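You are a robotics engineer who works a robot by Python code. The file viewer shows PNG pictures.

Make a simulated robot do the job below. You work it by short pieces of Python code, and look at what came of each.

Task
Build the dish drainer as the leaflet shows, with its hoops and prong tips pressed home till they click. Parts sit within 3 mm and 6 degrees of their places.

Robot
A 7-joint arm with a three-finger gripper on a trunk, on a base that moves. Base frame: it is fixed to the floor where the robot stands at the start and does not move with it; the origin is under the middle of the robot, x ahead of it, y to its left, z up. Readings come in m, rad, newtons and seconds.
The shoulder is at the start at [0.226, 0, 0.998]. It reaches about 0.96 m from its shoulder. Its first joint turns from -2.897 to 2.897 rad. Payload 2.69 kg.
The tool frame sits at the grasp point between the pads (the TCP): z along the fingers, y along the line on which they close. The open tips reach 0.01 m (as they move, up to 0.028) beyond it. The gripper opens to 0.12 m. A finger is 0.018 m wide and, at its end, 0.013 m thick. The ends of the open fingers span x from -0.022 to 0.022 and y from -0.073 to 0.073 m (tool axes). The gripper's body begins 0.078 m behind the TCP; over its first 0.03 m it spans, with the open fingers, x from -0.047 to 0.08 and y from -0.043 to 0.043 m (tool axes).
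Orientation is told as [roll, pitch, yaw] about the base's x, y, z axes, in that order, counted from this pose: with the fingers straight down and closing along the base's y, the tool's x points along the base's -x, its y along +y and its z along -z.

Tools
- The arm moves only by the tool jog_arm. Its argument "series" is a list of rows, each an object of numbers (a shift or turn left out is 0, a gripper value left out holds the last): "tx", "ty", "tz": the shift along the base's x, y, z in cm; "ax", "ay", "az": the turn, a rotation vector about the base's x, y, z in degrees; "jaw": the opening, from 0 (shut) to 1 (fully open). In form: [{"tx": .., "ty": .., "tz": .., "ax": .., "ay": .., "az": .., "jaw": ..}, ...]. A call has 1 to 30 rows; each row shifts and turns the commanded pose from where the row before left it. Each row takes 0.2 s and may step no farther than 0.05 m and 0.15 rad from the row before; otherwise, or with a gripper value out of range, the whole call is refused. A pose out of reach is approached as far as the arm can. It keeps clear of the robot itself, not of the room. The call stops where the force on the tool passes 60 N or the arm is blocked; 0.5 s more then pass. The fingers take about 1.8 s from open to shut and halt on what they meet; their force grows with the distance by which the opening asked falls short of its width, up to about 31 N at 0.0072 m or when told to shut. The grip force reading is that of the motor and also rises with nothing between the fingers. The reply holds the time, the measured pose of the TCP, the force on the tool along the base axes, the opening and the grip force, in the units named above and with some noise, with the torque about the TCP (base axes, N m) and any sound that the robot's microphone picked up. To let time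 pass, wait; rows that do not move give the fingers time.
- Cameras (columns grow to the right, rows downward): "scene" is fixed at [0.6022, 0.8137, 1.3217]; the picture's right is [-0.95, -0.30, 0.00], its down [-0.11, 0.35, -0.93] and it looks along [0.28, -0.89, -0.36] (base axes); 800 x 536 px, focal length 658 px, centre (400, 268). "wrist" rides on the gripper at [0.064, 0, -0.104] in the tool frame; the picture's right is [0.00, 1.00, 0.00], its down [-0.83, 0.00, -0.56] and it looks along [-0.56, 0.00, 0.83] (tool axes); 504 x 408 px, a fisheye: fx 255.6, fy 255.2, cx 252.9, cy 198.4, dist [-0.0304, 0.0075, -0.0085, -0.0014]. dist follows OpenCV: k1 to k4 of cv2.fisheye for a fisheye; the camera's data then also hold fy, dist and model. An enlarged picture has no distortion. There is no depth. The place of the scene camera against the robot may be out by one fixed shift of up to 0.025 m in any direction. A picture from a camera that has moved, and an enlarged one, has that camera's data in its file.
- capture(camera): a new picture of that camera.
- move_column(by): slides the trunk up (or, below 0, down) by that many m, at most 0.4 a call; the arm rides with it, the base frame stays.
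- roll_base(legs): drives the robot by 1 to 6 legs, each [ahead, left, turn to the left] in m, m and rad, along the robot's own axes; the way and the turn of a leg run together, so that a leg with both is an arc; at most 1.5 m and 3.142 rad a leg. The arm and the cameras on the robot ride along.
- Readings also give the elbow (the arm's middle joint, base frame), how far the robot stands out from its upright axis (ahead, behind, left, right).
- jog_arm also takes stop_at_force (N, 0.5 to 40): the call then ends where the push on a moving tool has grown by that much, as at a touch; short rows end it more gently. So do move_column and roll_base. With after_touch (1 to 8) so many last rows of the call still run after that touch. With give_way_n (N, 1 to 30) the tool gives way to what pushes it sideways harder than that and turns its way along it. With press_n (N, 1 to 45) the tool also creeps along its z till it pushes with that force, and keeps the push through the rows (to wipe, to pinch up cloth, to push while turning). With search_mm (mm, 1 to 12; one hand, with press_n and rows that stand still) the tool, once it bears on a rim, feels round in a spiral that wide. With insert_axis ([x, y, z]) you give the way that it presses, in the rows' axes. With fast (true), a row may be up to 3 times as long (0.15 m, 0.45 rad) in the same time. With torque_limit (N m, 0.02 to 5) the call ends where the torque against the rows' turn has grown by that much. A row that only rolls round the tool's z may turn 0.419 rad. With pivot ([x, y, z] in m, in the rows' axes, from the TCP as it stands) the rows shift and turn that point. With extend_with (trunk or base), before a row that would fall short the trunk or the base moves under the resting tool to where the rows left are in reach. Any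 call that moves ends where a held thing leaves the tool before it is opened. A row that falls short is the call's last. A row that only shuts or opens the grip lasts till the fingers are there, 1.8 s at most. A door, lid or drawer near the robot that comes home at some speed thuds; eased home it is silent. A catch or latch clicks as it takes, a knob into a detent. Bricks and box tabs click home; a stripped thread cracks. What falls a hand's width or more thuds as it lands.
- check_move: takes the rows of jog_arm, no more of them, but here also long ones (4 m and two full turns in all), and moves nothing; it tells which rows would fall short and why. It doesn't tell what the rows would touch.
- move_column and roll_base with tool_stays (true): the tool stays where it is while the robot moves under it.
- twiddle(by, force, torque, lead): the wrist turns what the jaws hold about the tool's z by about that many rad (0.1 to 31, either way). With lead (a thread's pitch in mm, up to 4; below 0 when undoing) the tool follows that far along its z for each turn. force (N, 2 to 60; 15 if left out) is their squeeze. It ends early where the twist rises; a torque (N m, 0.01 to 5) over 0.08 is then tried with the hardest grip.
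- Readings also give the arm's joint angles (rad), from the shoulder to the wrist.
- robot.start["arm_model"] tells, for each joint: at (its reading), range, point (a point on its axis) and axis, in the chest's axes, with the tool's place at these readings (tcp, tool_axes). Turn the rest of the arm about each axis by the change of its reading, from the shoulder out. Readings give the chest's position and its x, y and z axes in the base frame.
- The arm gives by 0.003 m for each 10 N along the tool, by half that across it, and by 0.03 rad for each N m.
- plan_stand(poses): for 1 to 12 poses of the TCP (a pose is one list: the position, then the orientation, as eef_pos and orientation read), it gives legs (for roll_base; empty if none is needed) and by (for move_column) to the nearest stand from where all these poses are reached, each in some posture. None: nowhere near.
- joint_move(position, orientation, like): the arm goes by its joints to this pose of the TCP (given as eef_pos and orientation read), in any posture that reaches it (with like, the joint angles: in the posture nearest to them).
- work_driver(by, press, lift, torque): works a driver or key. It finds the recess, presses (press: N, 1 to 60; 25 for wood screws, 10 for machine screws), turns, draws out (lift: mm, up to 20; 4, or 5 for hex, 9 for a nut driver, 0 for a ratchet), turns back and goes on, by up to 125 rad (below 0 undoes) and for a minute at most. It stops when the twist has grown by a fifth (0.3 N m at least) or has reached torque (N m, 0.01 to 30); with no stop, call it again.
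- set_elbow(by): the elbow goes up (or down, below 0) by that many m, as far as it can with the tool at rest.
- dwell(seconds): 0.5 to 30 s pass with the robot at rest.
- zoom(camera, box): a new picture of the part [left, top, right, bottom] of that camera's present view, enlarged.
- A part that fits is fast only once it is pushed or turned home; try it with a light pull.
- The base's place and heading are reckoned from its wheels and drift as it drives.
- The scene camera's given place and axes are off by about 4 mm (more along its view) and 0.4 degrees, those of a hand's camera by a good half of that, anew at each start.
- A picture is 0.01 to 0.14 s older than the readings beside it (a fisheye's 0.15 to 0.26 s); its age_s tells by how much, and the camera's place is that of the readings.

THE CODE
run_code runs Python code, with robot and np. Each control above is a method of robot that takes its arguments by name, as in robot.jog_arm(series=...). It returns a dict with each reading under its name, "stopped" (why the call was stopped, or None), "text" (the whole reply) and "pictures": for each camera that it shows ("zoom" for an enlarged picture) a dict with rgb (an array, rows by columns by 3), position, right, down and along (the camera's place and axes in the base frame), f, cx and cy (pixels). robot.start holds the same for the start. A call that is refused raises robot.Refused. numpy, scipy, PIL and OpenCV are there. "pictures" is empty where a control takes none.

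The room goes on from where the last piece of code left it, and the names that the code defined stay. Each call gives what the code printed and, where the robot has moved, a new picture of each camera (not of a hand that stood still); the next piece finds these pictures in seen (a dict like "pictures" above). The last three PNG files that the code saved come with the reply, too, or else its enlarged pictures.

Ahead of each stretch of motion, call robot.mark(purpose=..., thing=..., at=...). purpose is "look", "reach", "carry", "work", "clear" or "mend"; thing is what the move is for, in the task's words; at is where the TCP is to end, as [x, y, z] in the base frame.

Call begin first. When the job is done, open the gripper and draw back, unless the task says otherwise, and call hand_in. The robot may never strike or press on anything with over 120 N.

Request:
begin()

```text
The code runs in /workdir/runs/start0.
time_s: 0.0
eef_pos: [0.3402, -0.442, 1.0326]
orientation: [0.001, 0.001, -0.002]
wrist_force: [-0.2, 0.3, 0.3]
torque: [0.03, 0.01, -0.02]
opening: 0.12
grasp_force: 0.1
joint angles: [0.379, 1.951, 1.182, 1.696, 1.124, 1.878, 0.922]
elbow: [0.5219, -0.1495, 1.1435]
trunk travel left (down, up): [-0.575, 0.038]
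robot x, y, heading: [0.001, 0.0035, -0.004]
stands out: [0.592, 0.306, 0.306, 0.522]
chest position: [0.1265, -0.0005, 0.9976]
chest axes: [[1.0, 0.0, 0.0], [0.0, 1.0, 0.0], [0.0, 0.0, 1.0]]
at 0 s; pictures: scene, wrist
```

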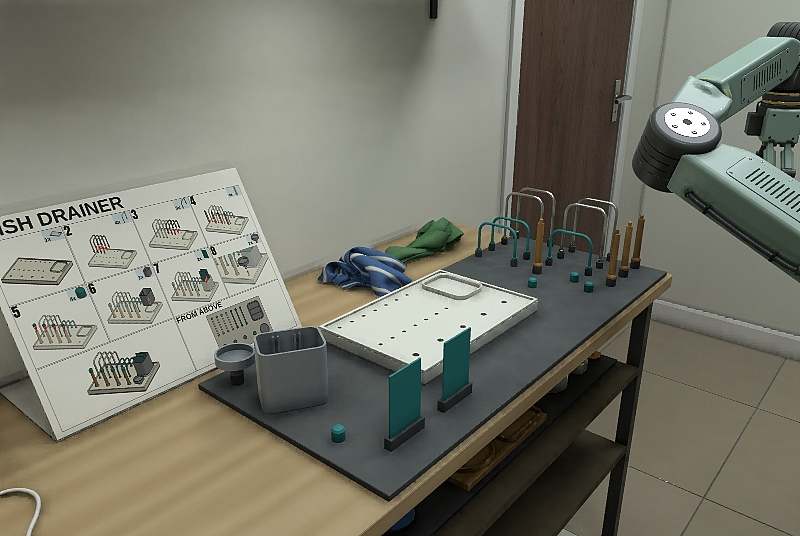

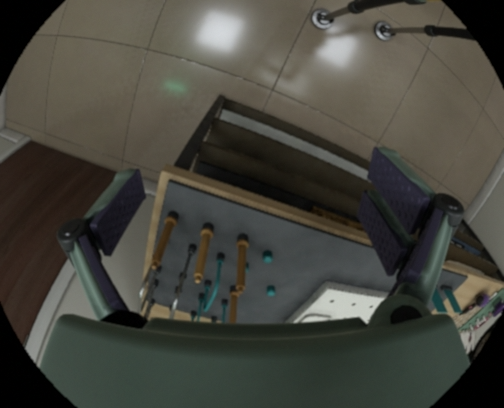

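```python
print({k:(v if k!='pictures' else list(v.keys())) for k,v in robot.start.items()})
for k,v in robot.start['pictures'].items():
    print(k,{a:b for a,b in v.items() if a!='rgb'})
from PIL import Image
def sv(r,name):
    p=r['pictures']['zoom'] if 'pictures' in r else r
    Image.fromarray(p['rgb']).save(name); print(name,p['rgb'].shape)
    return p
z1=sv(robot.zoom(camera='scene',box=[0,160,310,450]),'z1.png')
z2=sv(robot.zoom(camera='scene',box=[460,170,680,320]),'z2.png')
z3=sv(robot.zoom(camera='scene',box=[190,250,550,500]),'z3.png')
```

```text
{'stopped': None, 'text': 'time_s: 0.0\neef_pos: [0.3402, -0.442, 1.0326]\norientation: [0.001, 0.001, -0.002]\nwrist_force: [-0.2, 0.3, 0.3]\ntorque: [0.03, 0.01, -0.02]\nopening: 0.12\ngrasp_force: 0.1\njoint angles: [0.379, 1.951, 1.182, 1.696, 1.124, 1.878, 0.922]\nelbow: [0.5219, -0.1495, 1.1435]\ntrunk travel left (down, up): [-0.575, 0.038]\nrobot x, y, heading: [0.001, 0.0035, -0.004]\nstands out: [0.592, 0.306, 0.306, 0.522]\nchest position: [0.1265, -0.0005, 0.9976]\nchest axes: [[1.0, 0.0, 0.0], [0.0, 1.0, 0.0], [0.0, 0.0, 1.0]]', 'time_s': 0.0, 'eef_pos': [0.3402, -0.442, 1.0326], 'orientation': [0.001, 0.001, -0.002], 'wrist_force': [-0.2, 0.3, 0.3], 'torque': [0.03, 0.01, -0.02], 'opening': 0.12, 'grasp_force': 0.1, 'joint angles': [0.379, 1.951, 1.182, 1.696, 1.124, 1.878, 0.922], 'elbow': [0.5219, -0.1495, 1.1435], 'trunk travel left (down, up)': [-0.575, 0.038], 'robot x, y, heading': [0.001, 0.0035, -0.004], 'stands out': [0.592, 0.306, 0.306, 0.522], 'chest position': [0.1265, -0.0005, 0.9976], 'chest axes': [[1.0, 0.0, 0.0], [0.0, 1.0, 0.0], [0.0, 0.0, 1.0]], 'pictures': ['scene', 'wrist'], 'arm_model': {'at': [0.37874, 1.95075, 1.18159, 1.69611, 1.12312, 1.87867, 0.92084], 'range': [[-2.86234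, 2.86234], [-1.15192, 2.16421], [-2.56563, 2.56563], [0.03491, 2.56563], [-2.86234, 2.86234], [-2.00713, 2.00713], [-3.00197, 3.00197]], 'point': [[0.1, 0.0, 0.1], [0.1, 0.0, 0.0], [0.1932, -0.0371, 0.0401], [0.3939, -0.1521, 0.146], [0.3556, -0.2551, 0.1954], [0.2144, -0.4407, 0.2696], [0.2143, -0.4407, 0.1996]], 'axis': [[0.0, 0.0, -1.0], [-0.3698, -0.9291, 0.0], [0.8628, -0.3434, 0.3709], [0.1785, -0.4794, -0.8593], [-0.577, -0.7584, 0.3032], [0.7958, -0.6056, -0.0005], [-0.0006, 0.0001, -1.0]], 'slides': [False, False, False, False, False, False, False], 'tcp': [0.2142, -0.4407, 0.0342], 'tool_axes': [[-1.0, 0.0005, 0.0006], [0.0005, 1.0, 0.0001], [-0.0006, 0.0001, -1.0]]}}
scene {'position': array([0.6022, 0.8137, 1.3217]), 'right': array([-0.9525, -0.3046,  0.    ]), 'down': array([-0.1107,  0.3461, -0.9316]), 'along': array([ 0.2838, -0.8874, -0.3634]), 'f': 657.8, 'cx': 400.0, 'cy': 268.0, 'age_s': 0.095}
wrist {'position': array([ 0.2751, -0.442 ,  1.1358]), 'right': array([-4.4e-03,  1.0e+00,  2.0e-04]), 'down': array([0.8313, 0.0035, 0.5557]), 'along': array([ 0.5557,  0.0027, -0.8314]), 'f': 255.6, 'cx': 252.9, 'cy': 198.4, 'fy': 255.2, 'dist': array([-0.0304,  0.0075, -0.0085, -0.0014]), 'model': 'fisheye', 'age_s': 0.196}
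z1.png (536, 800, 3)
z2.png (536, 800, 3)
z3.png (536, 800, 3)
at 0 s; pictures: z1.png, z2.png, z3.png
```

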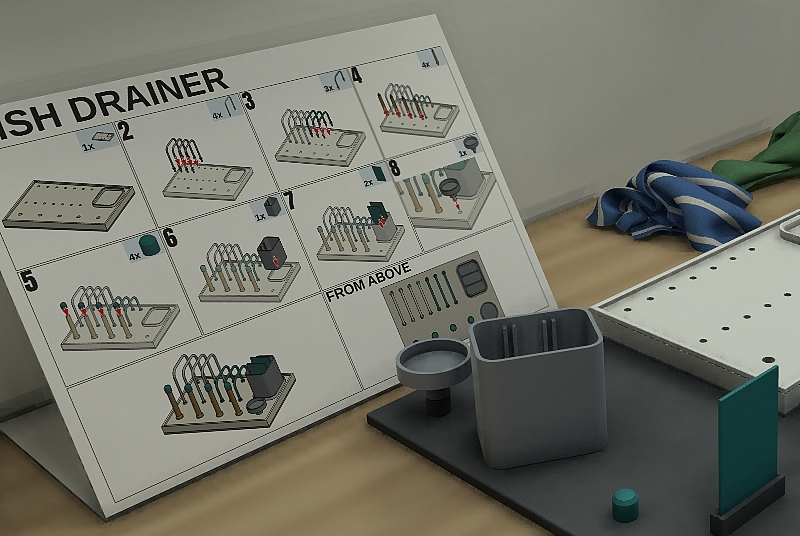

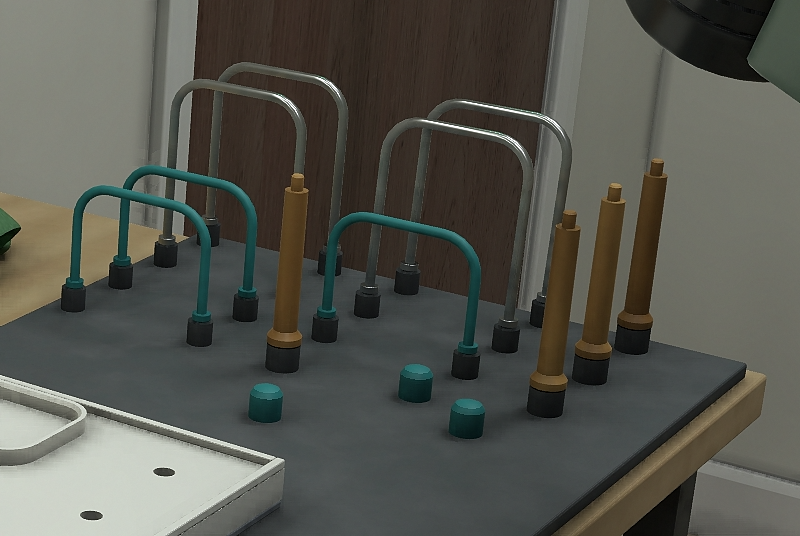

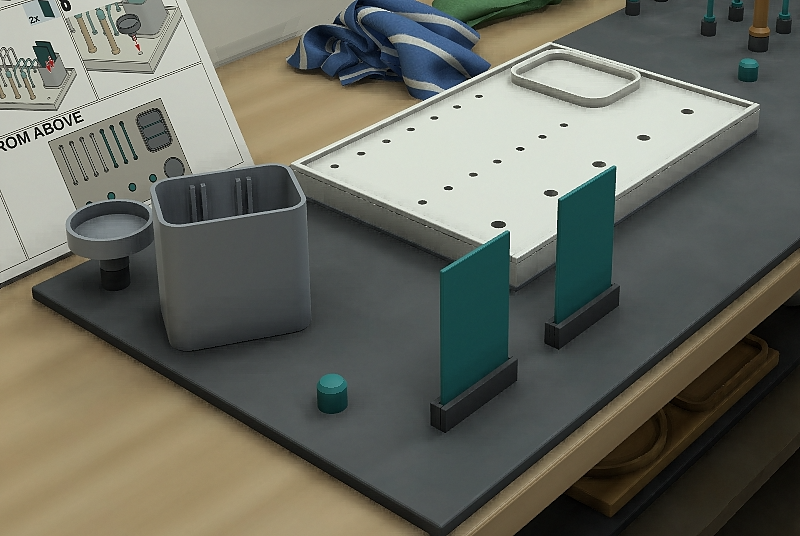

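```python
a=sv(robot.zoom(camera='scene',box=[0,210,135,300]),'z1.png')
a=sv(robot.zoom(camera='scene',box=[130,180,265,270]),'z2.png')
a=sv(robot.zoom(camera='scene',box=[0,275,150,365]),'z3.png')
```

```text
z1.png (536, 800, 3)
z2.png (536, 800, 3)
z3.png (536, 800, 3)
at 0 s; pictures: z1.png, z2.png, z3.png
```

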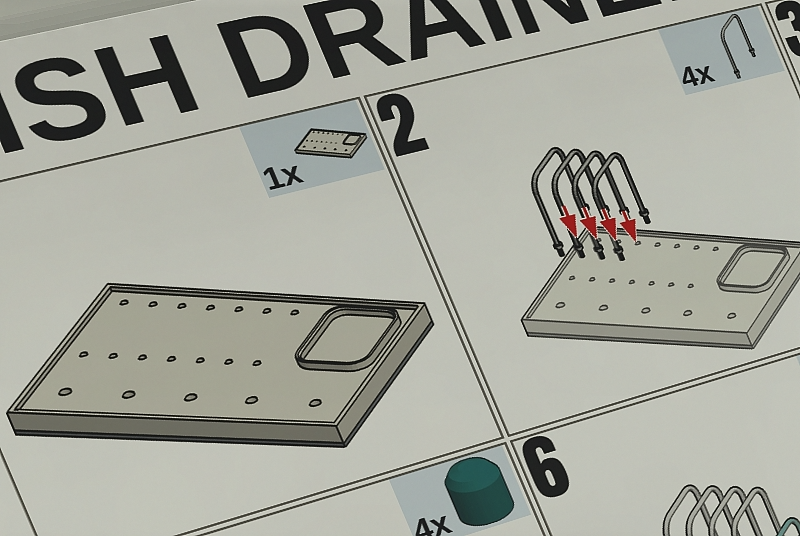

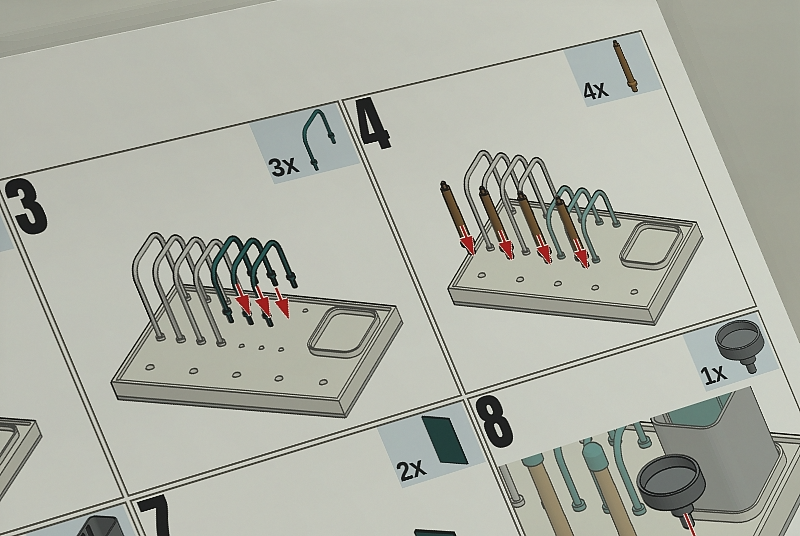

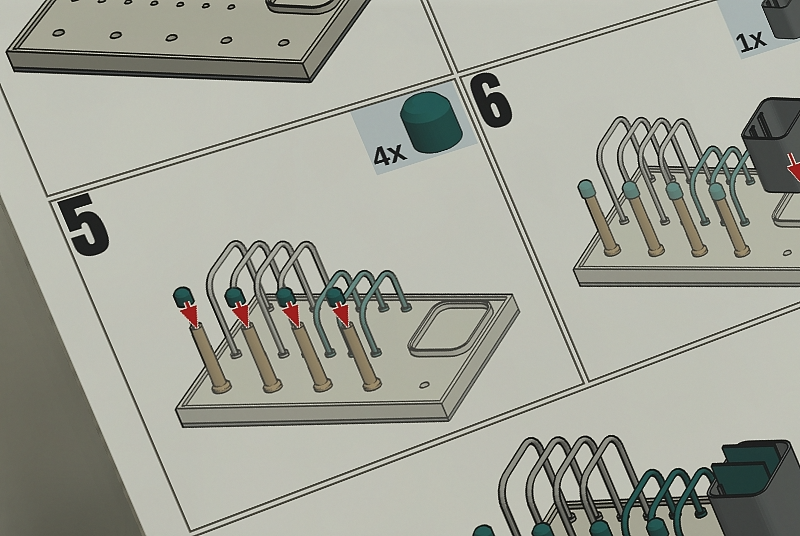

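```python
a=sv(robot.zoom(camera='scene',box=[150,230,285,320]),'z1.png')
a=sv(robot.zoom(camera='scene',box=[170,280,290,360]),'z2.png')
a=sv(robot.zoom(camera='scene',box=[60,325,190,410]),'z3.png')
```

```text
z1.png (536, 800, 3)
z2.png (536, 800, 3)
z3.png (536, 800, 3)
at 0 s; pictures: z1.png, z2.png, z3.png
```

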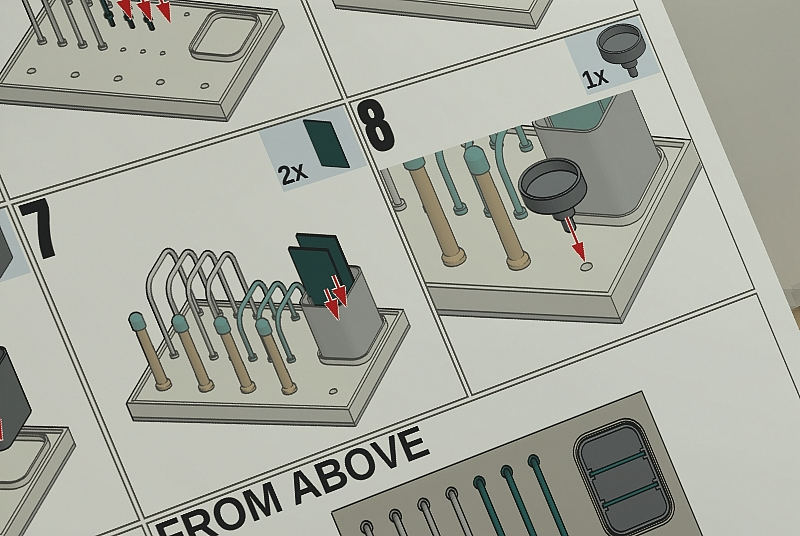

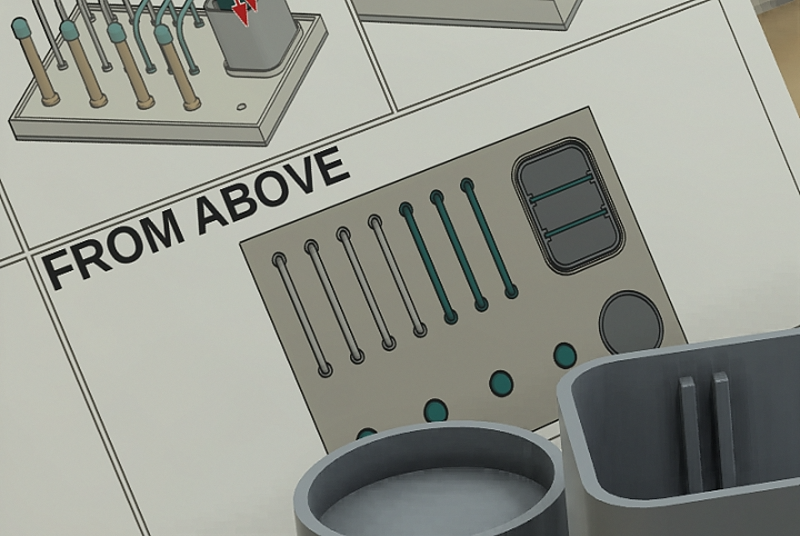

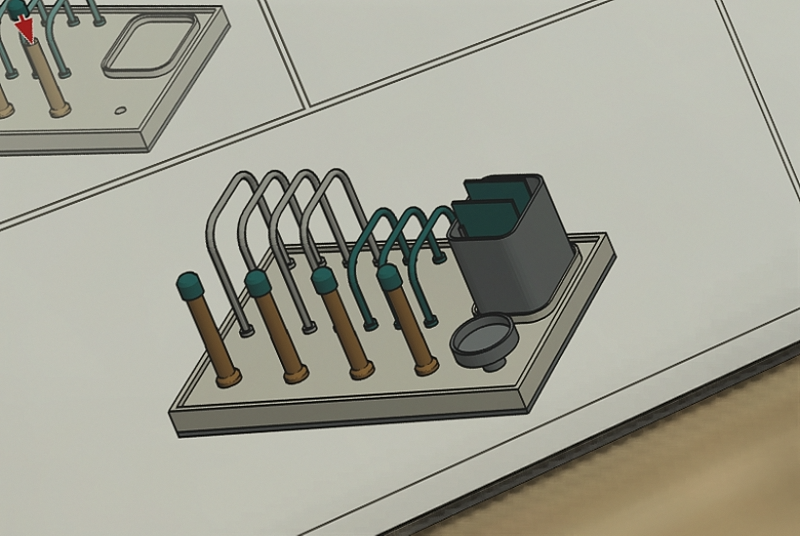

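```python
w1=sv(robot.zoom(camera='wrist',box=[130,190,300,330]),'z1.png')
print({a:b for a,b in w1.items() if a!='rgb'})
w2=sv(robot.zoom(camera='wrist',box=[260,220,430,340]),'z2.png')
print({a:b for a,b in w2.items() if a!='rgb'})
s1=sv(robot.zoom(camera='scene',box=[310,250,550,400]),'z3.png')
print({a:b for a,b in s1.items() if a!='rgb'})
```

```text
z1.png (504, 504, 3)
{'position': array([ 0.2751, -0.442 ,  1.1358]), 'right': array([-4.4e-03,  1.0e+00,  2.0e-04]), 'down': array([0.8313, 0.0035, 0.5557]), 'along': array([ 0.5557,  0.0027, -0.8314]), 'f': 629.6, 'cx': 373.1, 'cy': 63.0, 'age_s': 0.196}
z2.png (504, 504, 3)
{'position': array([ 0.2751, -0.442 ,  1.1358]), 'right': array([-4.4e-03,  1.0e+00,  2.0e-04]), 'down': array([0.8313, 0.0035, 0.5557]), 'along': array([ 0.5557,  0.0027, -0.8314]), 'f': 515.0, 'cx': -14.5, 'cy': 22.4, 'age_s': 0.196}
z3.png (536, 800, 3)
{'position': array([0.6022, 0.8137, 1.3217]), 'right': array([-0.9525, -0.3046,  0.    ]), 'down': array([-0.1107,  0.3461, -0.9316]), 'along': array([ 0.2838, -0.8874, -0.3634]), 'f': 2192.8, 'cx': 300.0, 'cy': 78.0, 'age_s': 0.095}
at 0 s; pictures: z1.png, z2.png, z3.png
```

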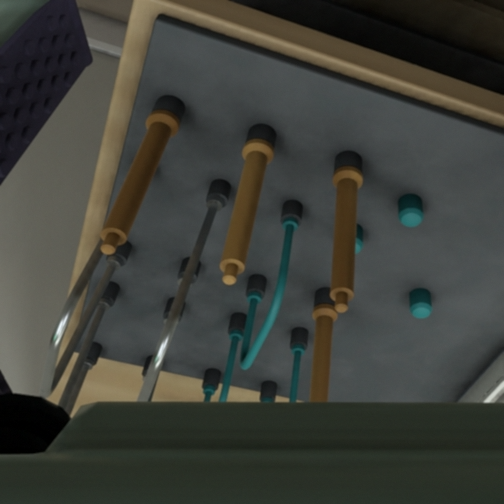

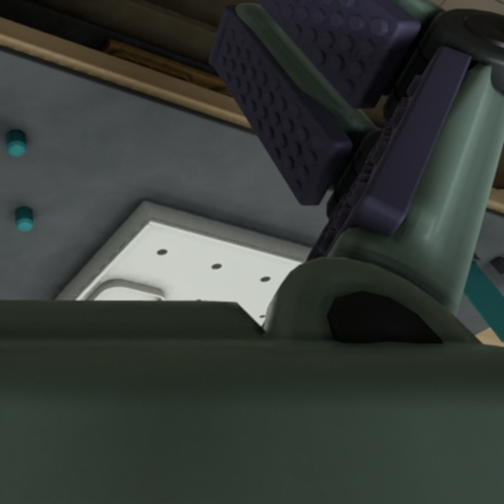

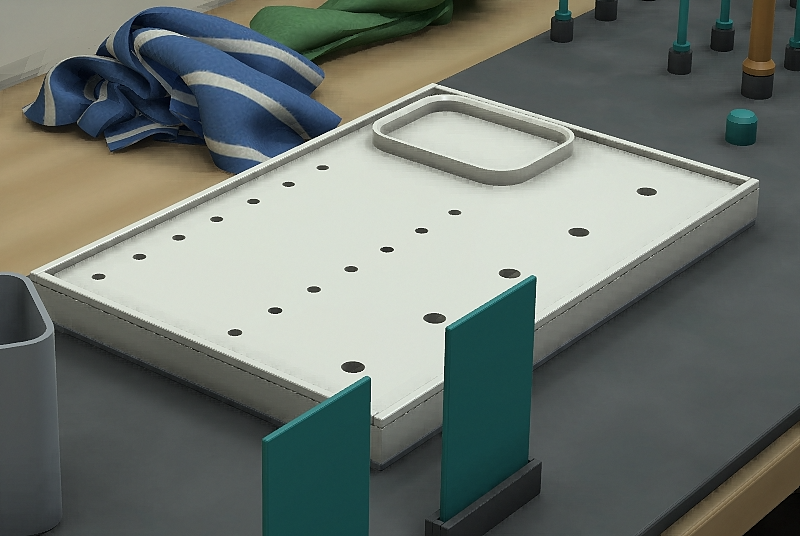

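```python
import cv2
def ray(p,u,v):
    if p.get('model')=='fisheye':
        K=np.array([[p['f'],0,p['cx']],[0,p['fy'],p['cy']],[0,0,1]])
        x,y=cv2.fisheye.undistortPoints(np.array([[[u,v]]],float),K,np.array(p['dist']))[0,0]
    else:
        x=(u-p['cx'])/p['f']; y=(v-p['cy'])/p['f']
    d=x*p['right']+y*p['down']+p['along']
    return np.array(p['position'],float),d/np.linalg.norm(d)
def proj(p,X):
    X=np.atleast_2d(X)-p['position']
    c=np.stack([X@p['right'],X@p['down'],X@p['along']],1)
    if p.get('model')=='fisheye':
        r=np.hypot(c[:,0],c[:,1]); th=np.arctan2(r,c[:,2]); k=p['dist']
        td=th*(1+k[0]*th**2+k[1]*th**4+k[2]*th**6+k[3]*th**8)
        return np.stack([p['cx']+p['f']*td*c[:,0]/r,p['cy']+p['fy']*td*c[:,1]/r],1)
    return np.stack([p['cx']+p['f']*c[:,0]/c[:,2],p['cy']+p['f']*c[:,1]/c[:,2]],1)
def tri(*obs):
    A=np.zeros((3,3));b=np.zeros(3);R=[]
    for p,u,v in obs:
        o,d=ray(p,u,v);M=np.eye(3)-np.outer(d,d);A+=M;b+=M@o;R.append((o,M))
    X=np.linalg.solve(A,b)
    return X,[round(float(np.linalg.norm(M@(X-o))),4) for o,M in R]
def onz(p,u,v,z):
    o,d=ray(p,u,v);return o+d*(z-o[2])/d[2]
np.set_printoptions(precision=4,suppress=True,linewidth=150)
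for a,b in [((108,249),(657,160)),((230,279),(615,185)),((340,307),(569,212)),((411,218),(467,404)),((421,311),(266,389))]:
    print(tri((w1,*a),(z2,*b)))
for a,b in [((162,252),(647,191)),((216,266),(578,232)),((265,279),(509,273))]:
    print(tri((w2,*a),(s1,*b)))
```

```text
(array([ 0.5236, -0.5711,  0.9318]), [0.002, 0.002])
(array([ 0.5467, -0.5143,  0.9314]), [0.002, 0.002])
(array([ 0.5705, -0.4587,  0.9307]), [0.0018, 0.0018])
(array([ 0.611 , -0.4145,  0.8314]), [0.002, 0.002])
(array([ 0.7173, -0.4025,  0.8314]), [0.002, 0.002])
(array([ 0.751 , -0.2642,  0.8372]), [0.0015, 0.0015])
(array([ 0.7765, -0.2035,  0.8365]), [0.0016, 0.0016])
(array([ 0.7999, -0.1461,  0.8367]), [0.0015, 0.0015])
at 0 s; pictures: none, as the robot has not moved
```

```python
sA=sv(robot.zoom(camera='scene',box=[465,180,600,270]),'z1.png')
sB=sv(robot.zoom(camera='scene',box=[535,195,685,295]),'z2.png')
sC=sv(robot.zoom(camera='scene',box=[200,320,350,420]),'z3.png')
```

```text
z1.png (536, 800, 3)
z2.png (536, 800, 3)
z3.png (536, 800, 3)
at 0 s; pictures: z1.png, z2.png, z3.png
```

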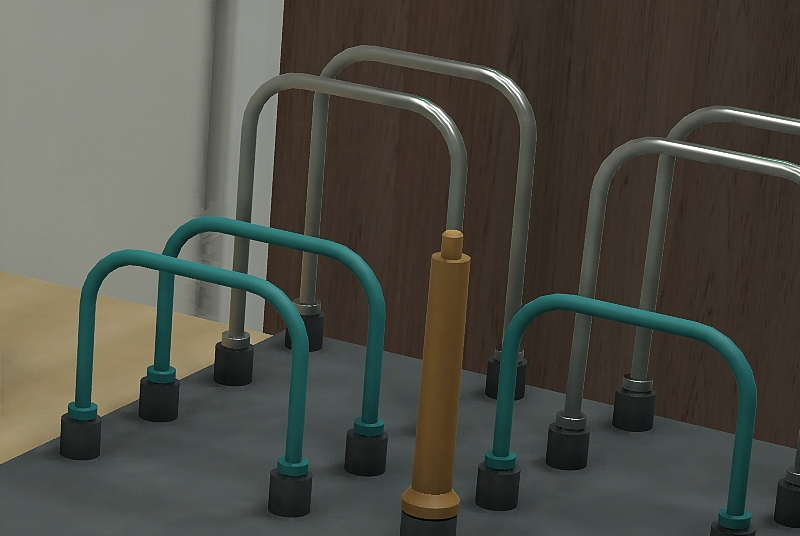

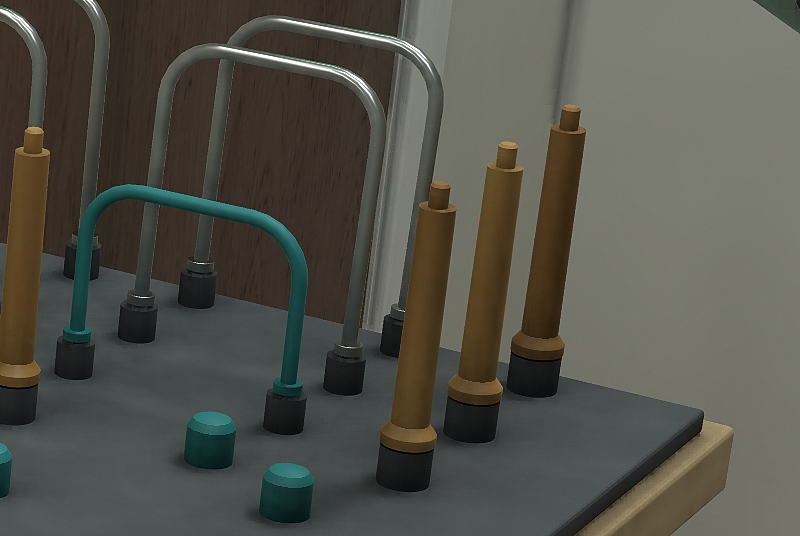

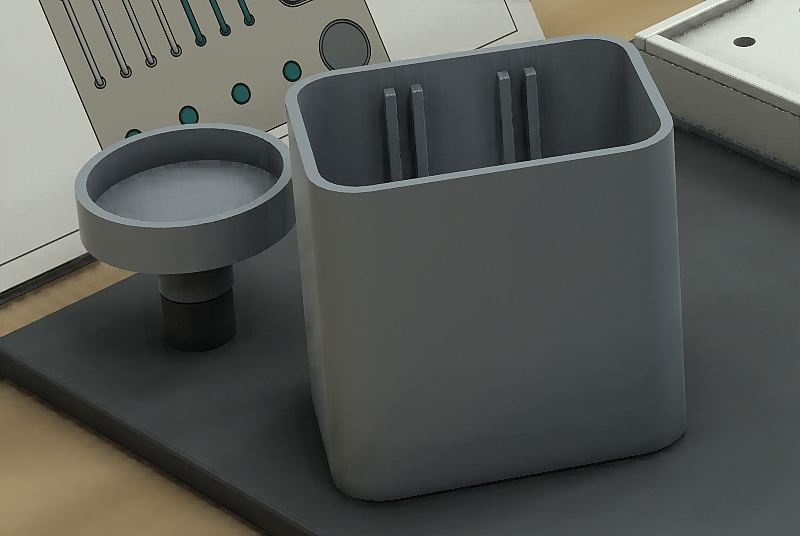

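```python
sD=sv(robot.zoom(camera='scene',box=[310,320,510,455]),'z1.png')
sE=sv(robot.zoom(camera='scene',box=[315,290,450,380]),'z2.png')
sF=sv(robot.zoom(camera='scene',box=[405,262,540,352]),'z3.png')
```

```text
z1.png (536, 800, 3)
z2.png (536, 800, 3)
z3.png (536, 800, 3)
at 0 s; pictures: z1.png, z2.png, z3.png
```

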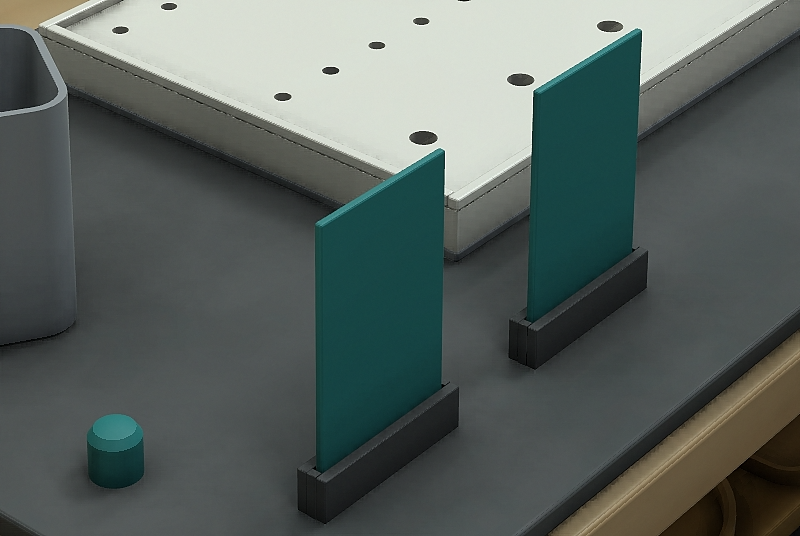

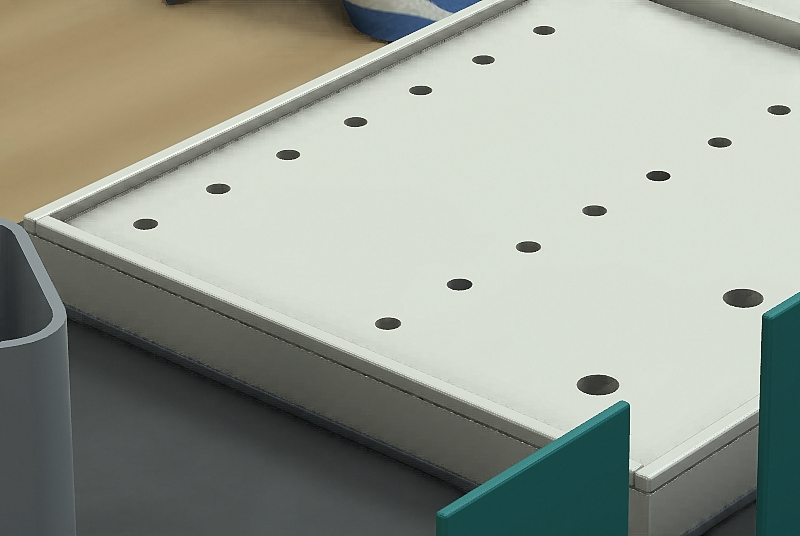

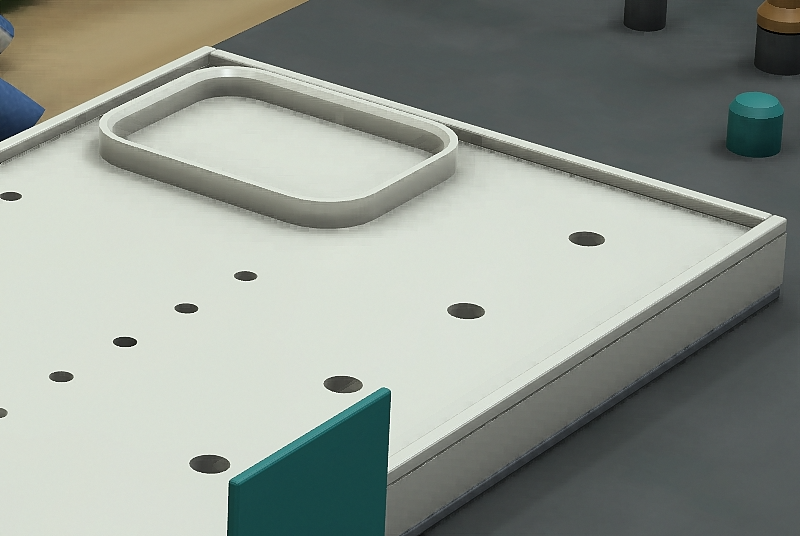

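```python
from scipy import ndimage as ndi
def blob(p,u,v,r=25,frac=0.5):
    g=p['rgb'].astype(float).mean(2)
    u0,v0=int(max(u-r,0)),int(max(v-r,0))
    s=g[v0:int(v+r),u0:int(u+r)]
    bg=np.percentile(s,80); lo=g[int(v),int(u)]
    m=s<(bg*frac+max(lo,0)*(1-frac))
    l,n=ndi.label(m); k=l[int(v)-v0,int(u)-u0]
    m=ndi.binary_fill_holes(l==k); yy,xx=np.nonzero(m)
    return xx.mean()+u0+0.5,yy.mean()+v0+0.5,xx.max()-xx.min()+1,yy.max()-yy.min()+1
ZT=0.8368
far=[(145,224),(218,189),(288,155),(355,122),(420,90),(483,60),(544,30)]
near=[(387,323),(459,284),(528,247),(594,211),(658,176),(720,142),(778,110)]
Hs={}
for nm,L in (('far',far),('near',near)):
    for i,(u,v) in enumerate(L):
        b=blob(sE,u,v); X=onz(sE,b[0],b[1],ZT); Hs[nm,i]=(sE,b[0],b[1])
        print(nm,i,np.round(b,1),X, 'dia',round(b[2]/sE['f']*((X-sE['position'])@sE['along']),4))
for i,(p,u,v) in enumerate([(sE,598,384),(sE,742,298),(sF,343,384),(sF,466,311),(sF,587,239)]):
    b=blob(p,u,v,r=30); X=onz(p,b[0],b[1],ZT); Hs['big',i]=(p,b[0],b[1])
    print('big',i,np.round(b,1),X,'dia',round(b[2]/p['f']*((X-p['position'])@p['along']),4))
ZM=0.8135
def zabove(p,u,v,XY):
    o,d=ray(p,u,v); t=((XY[:2]-o[:2])@d[:2])/(d[:2]@d[:2]); return o+t*d
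print('hoop stands')
for nm,p,pts,top in [('T1',sA,[(80,450),(290,507)],(200,273)),('T2',sA,[(159,412),(365,466)],(280,237)),('S1',sA,[(233,377),(0,0)],(0,0)),('S2',sA,[(304,343),(505,391)],(430,63)),
   ('T3',sB,[(74,371),(284,424)],(200,206)),('S3',sB,[(137,335),(344,386)],(280,62)),('S4',sB,[(197,300),(400,348)],(340,33))]:
    P=[onz(p,u,v,ZM) for u,v in pts]; c=(P[0]+P[1])/2
    print(nm,P,np.linalg.norm(P[0]-P[1]),np.degrees(np.arctan2(*(P[0]-P[1])[1::-1])),zabove(p,*top,c))
for nm,p,b,t in [('P1',sB,(532,385),(571,107)),('P2',sB,(470,430),(508,145)),('P3',sB,(403,478),(441,185)),('P4',sB,(12,414),(34,130)),('capA',sB,(285,510),(287,471)),('capB',sB,(209,457),(210,419)),('capC',sF,(753,146),(756,101)),('capD',sD,(115,473),(115,427)),('dish',sC,(199,332),(185,172))]:
    P=onz(p,*b,ZM); print(nm,P,zabove(p,*t,P))
```

```text
far 0 [145.6 224.3  25.   11. ] [ 0.9934 -0.0829  0.8368] dia 0.0069
far 1 [218.1 188.9  24.   10. ] [ 0.9824 -0.1099  0.8368] dia 0.0068
far 2 [288.2 154.9  24.   10. ] [ 0.9715 -0.1368  0.8368] dia 0.0069
far 3 [355.7 122.1  23.   10. ] [ 0.9605 -0.1638  0.8368] dia 0.0068
far 4 [420.6  90.5  23.    9. ] [ 0.9495 -0.1908  0.8368] dia 0.0069
far 5 [483.5  59.9  23.   10. ] [ 0.9385 -0.2178  0.8368] dia 0.007
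far 6 [544.   30.5  22.    9. ] [ 0.9276 -0.2447  0.8368] dia 0.0068
near 0 [388.  323.7  26.   13. ] [ 0.9099 -0.0481  0.8368] dia 0.0069
near 1 [459.7 284.6  25.   12. ] [ 0.8989 -0.0751  0.8368] dia 0.0067
near 2 [528.4 247.   25.   12. ] [ 0.8879 -0.102   0.8368] dia 0.0069
near 3 [594.7 210.8  25.   11. ] [ 0.8769 -0.129   0.8368] dia 0.007
near 4 [658.4 176.   25.   10. ] [ 0.866  -0.1559  0.8368] dia 0.0071
near 5 [719.8 142.6  24.   11. ] [ 0.855  -0.1828  0.8368] dia 0.007
near 6 [779.1 110.2  24.   10. ] [ 0.844  -0.2098  0.8368] dia 0.0071
big 0 [598. 385.  42.  20.] [ 0.8477 -0.0331  0.8368] dia 0.0107
big 1 [743.2 298.3  41.   19. ] [ 0.8242 -0.0906  0.8368] dia 0.011
big 2 [343.2 384.5  40.   17. ] [ 0.8008 -0.1482  0.8368] dia 0.0111
big 3 [466.1 311.1  38.   16. ] [ 0.7773 -0.2058  0.8368] dia 0.011
big 4 [586.9 239.   36.   14. ] [ 0.7523 -0.2671  0.8368] dia 0.0109
hoop stands
T1 [array([ 0.8551, -0.5526,  0.8135]), array([ 0.7708, -0.5169,  0.8135])] 0.09162191811349446 -22.94146138034119 [ 0.811  -0.535   0.8929]
T2 [array([ 0.8345, -0.6038,  0.8135]), array([ 0.7505, -0.5679,  0.8135])] 0.09125894073164716 -23.14507342232169 [ 0.7899 -0.5862  0.8935]
S1 [array([ 0.8139, -0.6536,  0.8135]), array([ 1.0381, -1.2405,  0.8135])] 0.6282231430047436 110.90210361336891 [ 0.9737 -0.937   0.8886]
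S2 [array([ 0.7933, -0.7044,  0.8135]), array([ 0.7094, -0.6695,  0.8135])] 0.09087584065610795 -22.614164703055955 [ 0.75   -0.6871  0.9381]
T3 [array([ 0.6999, -0.546 ,  0.8135]), array([ 0.6161, -0.5123,  0.8135])] 0.09031476207429845 -21.875862042464824 [ 0.6565 -0.5292  0.8933]
S3 [array([ 0.6793, -0.5964,  0.8135]), array([ 0.5953, -0.5618,  0.8135])] 0.09083669217544715 -22.36864508531964 [ 0.6336 -0.5792  0.9396]
S4 [array([ 0.6587, -0.648 ,  0.8135]), array([ 0.5749, -0.6137,  0.8135])] 0.0905370411057369 -22.270222540264683 [ 0.6126 -0.6309  0.9396]
P1 [ 0.5237 -0.5859  0.8135] [ 0.5236 -0.5859  0.9293]
P2 [ 0.5471 -0.5278  0.8135] [ 0.5471 -0.5278  0.9289]
P3 [ 0.5709 -0.4697  0.8135] [ 0.5705 -0.4697  0.9287]
P4 [ 0.7182 -0.4907  0.8135] [ 0.7186 -0.4907  0.9296]
capA [ 0.6115 -0.4249  0.8135] [ 0.6123 -0.4249  0.8289]
capB [ 0.6415 -0.4688  0.8135] [ 0.6426 -0.4688  0.8289]
capC [ 0.719  -0.4114  0.8135] [ 0.7192 -0.4114  0.8298]
capD [0.8912 0.1688 0.8135] [0.8906 0.1685 0.831 ]
dish [1.0865 0.0855 0.8135] [1.086  0.0851 0.8633]
at 0 s; pictures: none, as the robot has not moved
```

```python
from scipy.spatial.transform import Rotation as Rot
TH=np.radians(-22.3)
U=np.array([np.cos(TH),np.sin(TH),0]);V=np.array([-np.sin(TH),np.cos(TH),0]);Z=np.array([0,0,1.])
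def uv(X): return np.array([X@U,X@V,X[2]])
def xy(u,v,z): return u*U+v*V+z*Z
S0=robot.start['pictures']['scene']
for nm,px in [('edge1',(671,276)),('edge2',(372,528)),('matc1',(667,272)),('matc2',(390,496)),('matc3',(199,386))]:
    print(nm,uv(onz(S0,*px,0.812)))
print('cup bottom',[uv(onz(sC,*p,0.816)) for p in [(365,501),(680,440)]])
print('cup rim',[uv(onz(sC,*p,0.905)) for p in [(290,88),(335,191),(672,130),(620,37)]])
print('div',[uv(onz(sD,*p,0.816)) for p in [(324,522),(458,425),(298,506),(533,368),(647,285)]])
print('leaflet',[uv(onz(S0,*p,0.81)) for p in [(58,440),(200,377)]])
for k,(p,a,b) in Hs.items(): print(k,uv(onz(p,a,b,ZT)))
pts={'S2':(0.75,-0.68,0.95,0),'S4':(0.615,-0.62,0.95,0),'P1':(0.524,-0.575,0.93,0),'H0':(0.95,-0.065,0.96,0),'H0up':(0.95,-0.065,1.1,0),'dish':(1.086,0.085,0.87,0),'capD':(0.89,0.17,0.84,0),'div':(0.80,0.12,0.91,90),'divup':(0.85,-0.3,1.03,90),'cup':(1.0,0.1,0.9,90),'S2up':(0.75,-0.68,1.05,0)}
for k,v in pts.items(): print(k,uv(np.array(v[:3])))
print(robot.plan_stand(poses=[[*v[:3],0,0,TH+np.radians(v[3])] for v in pts.values()])['text'])
```

```text
edge1 [ 0.6306 -0.3448  0.812 ]
edge2 [0.6243 0.5801 0.812 ]
matc1 [ 0.6449 -0.3621  0.812 ]
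matc2 [0.642  0.5304 0.812 ]
matc3 [1.0087 0.5328 0.812 ]
cup bottom [array([0.8703, 0.517 , 0.816 ]), array([0.8294, 0.4463, 0.816 ])]
cup rim [array([0.9228, 0.4904, 0.905 ]), array([0.8707, 0.5178, 0.905 ]), array([0.8306, 0.443 , 0.905 ]), array([0.8792, 0.4152, 0.905 ])]
div [array([0.6904, 0.4728, 0.816 ]), array([0.6901, 0.4056, 0.816 ]), array([0.7019, 0.4719, 0.816 ]), array([0.6909, 0.3632, 0.816 ]), array([0.6908, 0.2946, 0.816 ])]
leaflet [array([1.0377, 0.7233, 0.81  ]), array([1.0325, 0.5152, 0.81  ])]
('far', 0) [0.9506 0.3002 0.8368]
('far', 1) [0.9507 0.2712 0.8368]
('far', 2) [0.9507 0.242  0.8368]
('far', 3) [0.9508 0.2129 0.8368]
('far', 4) [0.9509 0.1838 0.8368]
('far', 5) [0.951  0.1547 0.8368]
('far', 6) [0.9511 0.1256 0.8368]
('near', 0) [0.8601 0.3007 0.8368]
('near', 1) [0.8602 0.2716 0.8368]
('near', 2) [0.8602 0.2426 0.8368]
('near', 3) [0.8603 0.2134 0.8368]
('near', 4) [0.8604 0.1844 0.8368]
('near', 5) [0.8604 0.1553 0.8368]
('near', 6) [0.8605 0.1261 0.8368]
('big', 0) [0.7969 0.291  0.8368]
('big', 1) [0.797  0.2289 0.8368]
('big', 2) [0.7971 0.1668 0.8368]
('big', 3) [0.7973 0.1046 0.8368]
('big', 4) [0.7974 0.0383 0.8368]
S2 [ 0.9519 -0.3446  0.95  ]
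S4 [ 0.8043 -0.3403  0.95  ]
P1 [ 0.703  -0.3332  0.93  ]
H0 [0.9036 0.3003 0.96  ]
H0up [0.9036 0.3003 1.1   ]
dish [0.9725 0.4907 0.87  ]
capD [0.7589 0.495  0.84  ]
div [0.6946 0.4146 0.91  ]
divup [0.9003 0.045  1.03  ]
cup [0.8873 0.472  0.9   ]
S2up [ 0.9519 -0.3446  1.05  ]
legs: [[0.3, -0.15, 0.0]]
by: 0.0
at 0 s; pictures: scene, wrist
```

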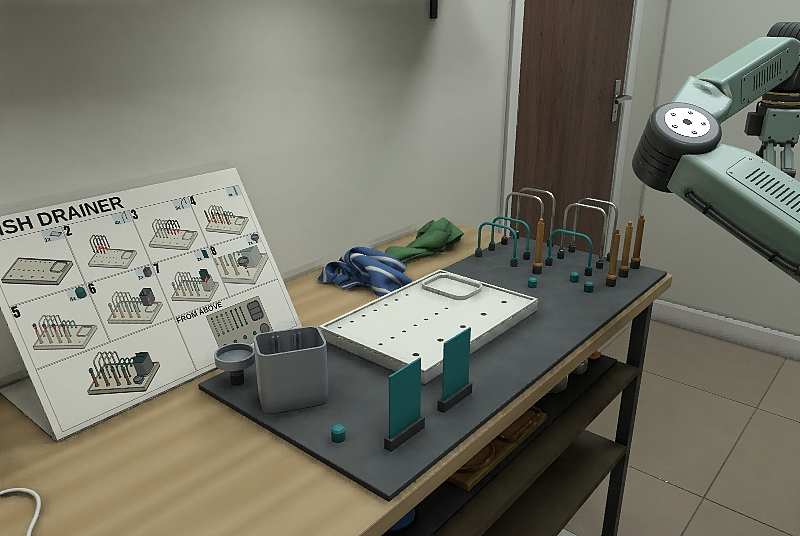

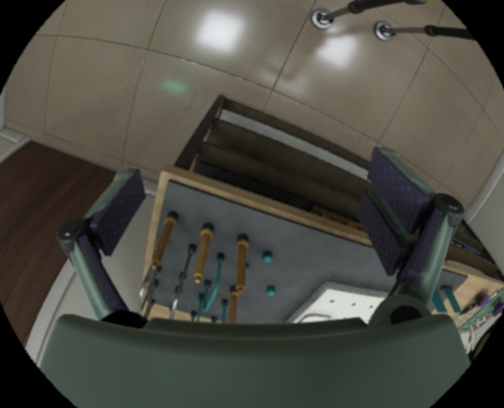

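```python
AM=robot.start['arm_model']
q0=np.array(AM['at']);AX=np.array(AM['axis']);AX=AX/np.linalg.norm(AX,axis=1)[:,None];PT=np.array(AM['point']);RG=np.array(AM['range'])
def fk(q):
    R=np.eye(3);t=np.zeros(3);pts=[]
    for i in range(7):
        pts.append(R@PT[i]+t)
        Ri=Rot.from_rotvec(AX[i]*(q[i]-q0[i])).as_matrix()
        t=t+R@(PT[i]-Ri@PT[i]);R=R@Ri
    return R@np.array(AM['tcp'])+t,R@np.array(AM['tool_axes']).T,np.array(pts)
R0=np.diag([-1.,1,-1])
def Rof(rpy): return Rot.from_euler('xyz',rpy).as_matrix()@R0
from scipy.optimize import least_squares
def ik(p,R,qi):
    def f(q):
        a,b,_=fk(q)
        m=np.minimum(q-RG[:,0],RG[:,1]-q)
        return np.r_[(a-p)*100,Rot.from_matrix(b@R.T).as_rotvec()*30,0.3*np.maximum(0.5-m,0),0.01*(q-qi)]
    s=least_squares(f,np.clip(qi,RG[:,0]+1e-3,RG[:,1]-1e-3),bounds=(RG[:,0],RG[:,1]));a,b,P=fk(s.x)
    return s.x,np.linalg.norm(a-p),np.minimum(s.x-RG[:,0],RG[:,1]-s.x).min(),P[3]
tg={'S2':(0.91,-0.345,0.93,0),'S2up':(0.91,-0.345,1.02,0),'P1':(0.70,-0.33,0.92,0),'P1up':(0.70,-0.33,1.0,0),'mid':(0.88,0.05,1.08,0),'H0':(0.905,0.30,0.95,0),'H0up':(0.905,0.30,1.08,0),'B3':(0.797,0.10,1.05,0),'B4':(0.797,0.04,0.88,0),'dish':(0.97,0.49,0.87,0),'dishup':(0.97,0.49,1.03,0),'capD':(0.76,0.495,0.84,0),'div+':(0.695,0.33,0.91,90),'div-':(0.695,0.33,0.91,-90),'divup+':(0.92,0.04,1.03,90),'divup-':(0.92,0.04,1.03,-90),'cup':(0.875,0.47,0.9,-30),'cup60':(0.875,0.47,0.9,60)}
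for bu,bv in [(0.24,0.09)]:
    for k,v in tg.items():
        p=np.array([v[0]-bu-0.1265,v[1]-bv,v[2]-0.9976])
        q,e,m,el=ik(p,Rof([0,0,np.radians(v[3])]),q0)
        print(k,np.round(q,2),round(e,4),round(m,2),el)
```

```text
S2 [0.18 1.87 1.54 1.14 1.31 1.72 1.79] 0.0 0.29 [ 0.432  -0.0965  0.1062]
S2up [0.26 1.99 1.52 0.95 1.25 1.85 1.88] 0.0 0.16 [ 0.4082 -0.118   0.148 ]
P1 [0.13 1.84 1.38 1.79 1.26 1.69 1.18] 0.0 0.31 [ 0.4377 -0.0779  0.1036]
P1up [0.15 1.95 1.28 1.67 1.16 1.8  1.22] 0.0 0.2 [ 0.4224 -0.0829  0.1415]
mid [-0.92  2.05  1.09  1.72  0.99  1.91  2.12] 0.0 0.09 [0.3154 0.2289 0.179 ]
H0 [-1.36  1.85  1.32  1.73  1.25  1.77  2.7 ] 0.0 0.24 [0.2064 0.3286 0.1074]
H0up [-1.28  2.    1.17  1.47  1.15  1.98  2.77] 0.0 0.03 [0.2243 0.2985 0.1621]
B3 [-1.22  1.99  0.97  2.04  0.9   1.86  2.09] 0.0 0.15 [0.2376 0.2906 0.1658]
B4 [-1.05  1.78  1.29  2.31  1.23  1.63  1.84] 0.0 0.25 [0.3031 0.2869 0.0852]
dish [-1.3   1.67  1.42  1.32  1.57  1.71  3.  ] 0.0311 0.0 [0.2293 0.3353 0.0409]
dishup [-1.22  1.79  1.15  1.18  1.57  1.98  3.  ] 0.0481 0.0 [0.2494 0.3166 0.0909]
capD [-1.81  1.54  1.35  1.87  1.57  1.8   3.  ] 0.0233 0.0 [ 0.0464  0.3577 -0.0018]
div+ [-2.02  1.82  1.22  2.29  1.15  1.67  1.24] 0.0 0.28 [-0.0194  0.3266  0.0997]
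div- [-1.37  1.61  0.95  2.57  1.02  2.01  3.  ] 0.1802 0.0 [0.2012 0.3455 0.0346]
divup+ [-0.84  1.98  1.21  1.7   1.1   1.84  0.57] 0.0 0.16 [0.3409 0.2203 0.1557]
divup- [-0.71  1.72  0.97  1.99  1.23  2.01  3.  ] 0.0936 0.0 [0.3865 0.2081 0.0735]
cup [-1.51  1.61  1.27  1.85  1.57  1.87  3.  ] 0.0869 0.0 [0.1555 0.3565 0.0262]
cup60 [-1.52  1.82  1.48  1.5   1.32  1.67  2.09] 0.0 0.34 [0.1512 0.3457 0.0931]
at 0 s; pictures: none, as the robot has not moved
```

```python
LOG=[]
def show(r,full=False):
    print('t',r['time_s'],'pos',r['eef_pos'],'rpy',r['orientation'],'F',r['wrist_force'],'T',r['torque'],'open',r['opening'],'grip',r['grasp_force'],'stopped',r['stopped'])
    ex=[l for l in r['text'].split('\n') if l.split(':')[0] not in ('time_s','eef_pos','orientation','wrist_force','torque','opening','grasp_force','elbow','stands out','chest axes','trunk travel left (down, up)','robot x, y, heading','chest position')]
    print('  ',' | '.join(ex) if not full else r['text'])
robot.mark(purpose='reach',thing='steel hoop',at=[0.635,-0.57,0.94])
r=robot.roll_base(legs=[[0.271,0.049,float(TH)]]);show(r,True);last=r
```

```text
t 2.2 pos [0.4236, -0.5377, 1.0323] rpy [0.0, 0.0, -0.381] F [-0.1, 0.0, -0.6] T [-0.01, -0.04, 0.01] open 0.12 grip 0.1 stopped None
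   time_s: 2.2
eef_pos: [0.4236, -0.5377, 1.0323]
orientation: [0.0, 0.0, -0.381]
wrist_force: [-0.1, 0.0, -0.6]
torque: [-0.01, -0.04, 0.01]
opening: 0.12
grasp_force: 0.1
joint angles: [0.379, 1.951, 1.182, 1.696, 1.124, 1.878, 0.922]
elbow: [0.6985, -0.3357, 1.1433]
trunk travel left (down, up): [-0.575, 0.038]
robot x, y, heading: [0.2687, -0.0011, -0.381]
stands out: [0.593, 0.306, 0.306, 0.522]
chest position: [0.3878, -0.0505, 0.9984]
chest axes: [[0.9283, -0.3717, -0.0004], [0.3717, 0.9283, 0.0001], [0.0003, -0.0002, 1.0]]
at 2 s; pictures: scene, wrist
```

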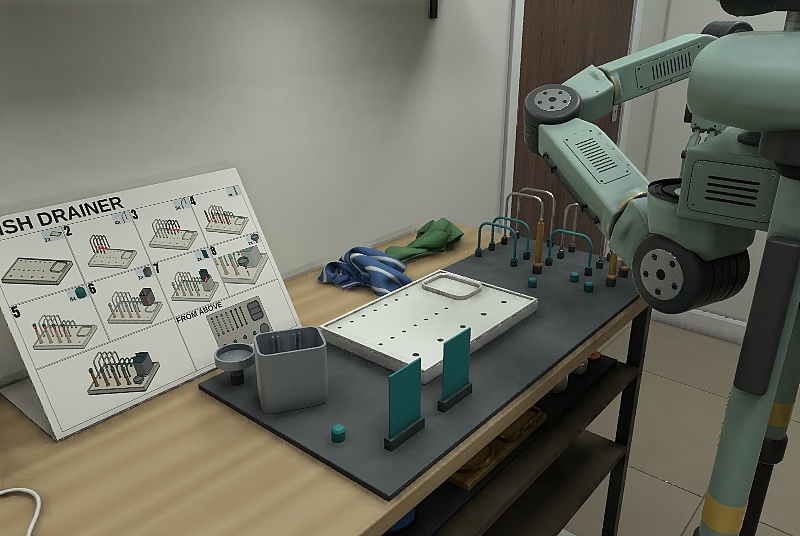

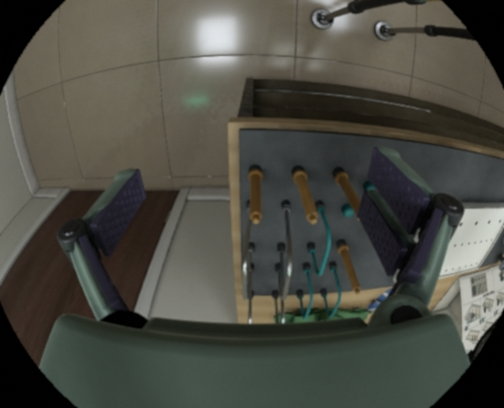

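```python
r=robot.zoom(camera='wrist',box=[230,150,350,270]); print(r.keys()); print(r['text'])
wA1=sv(r,'z1.png'); print({a:b for a,b in wA1.items() if a!='rgb'})
wA2=sv(robot.zoom(camera='wrist',box=[240,215,360,325]),'z2.png')
wA3=sv(robot.zoom(camera='wrist',box=[430,195,504,285]),'z3.png'); print({a:b for a,b in wA3.items() if a!='rgb'})
for i in range(3):
    r=robot.capture(camera='wrist');print(r['text'], r['pictures']['wrist']['position'],r['pictures']['wrist']['along'])
```

```text
dict_keys(['stopped', 'text', '3.87 times; it has an f, cx and cy of its own', 'pictures'])
3.87 times; it has an f, cx and cy of its own
z1.png (504, 504, 3)
{'position': array([ 0.3644, -0.5165,  1.1365]), 'right': array([ 0.3664,  0.9305, -0.0005]), 'down': array([ 0.7748, -0.3048,  0.5539]), 'along': array([ 0.5152, -0.2034, -0.8326]), 'f': 989.5, 'cx': 92.6, 'cy': 201.1, 'age_s': 0.186}
z2.png (504, 504, 3)
z3.png (504, 504, 3)
{'position': array([ 0.3644, -0.5165,  1.1365]), 'right': array([ 0.3664,  0.9305, -0.0005]), 'down': array([ 0.7748, -0.3048,  0.5539]), 'along': array([ 0.5152, -0.2034, -0.8326]), 'f': 535.1, 'cx': -453.9, 'cy': 92.3, 'age_s': 0.186}
taken [ 0.3644 -0.5165  1.1365] [ 0.5152 -0.2034 -0.8326]
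taken [ 0.3644 -0.5165  1.1365] [ 0.5152 -0.2034 -0.8326]
taken [ 0.3644 -0.5165  1.1365] [ 0.5152 -0.2034 -0.8326]
at 2 s; pictures: z1.png, z2.png, z3.png
```

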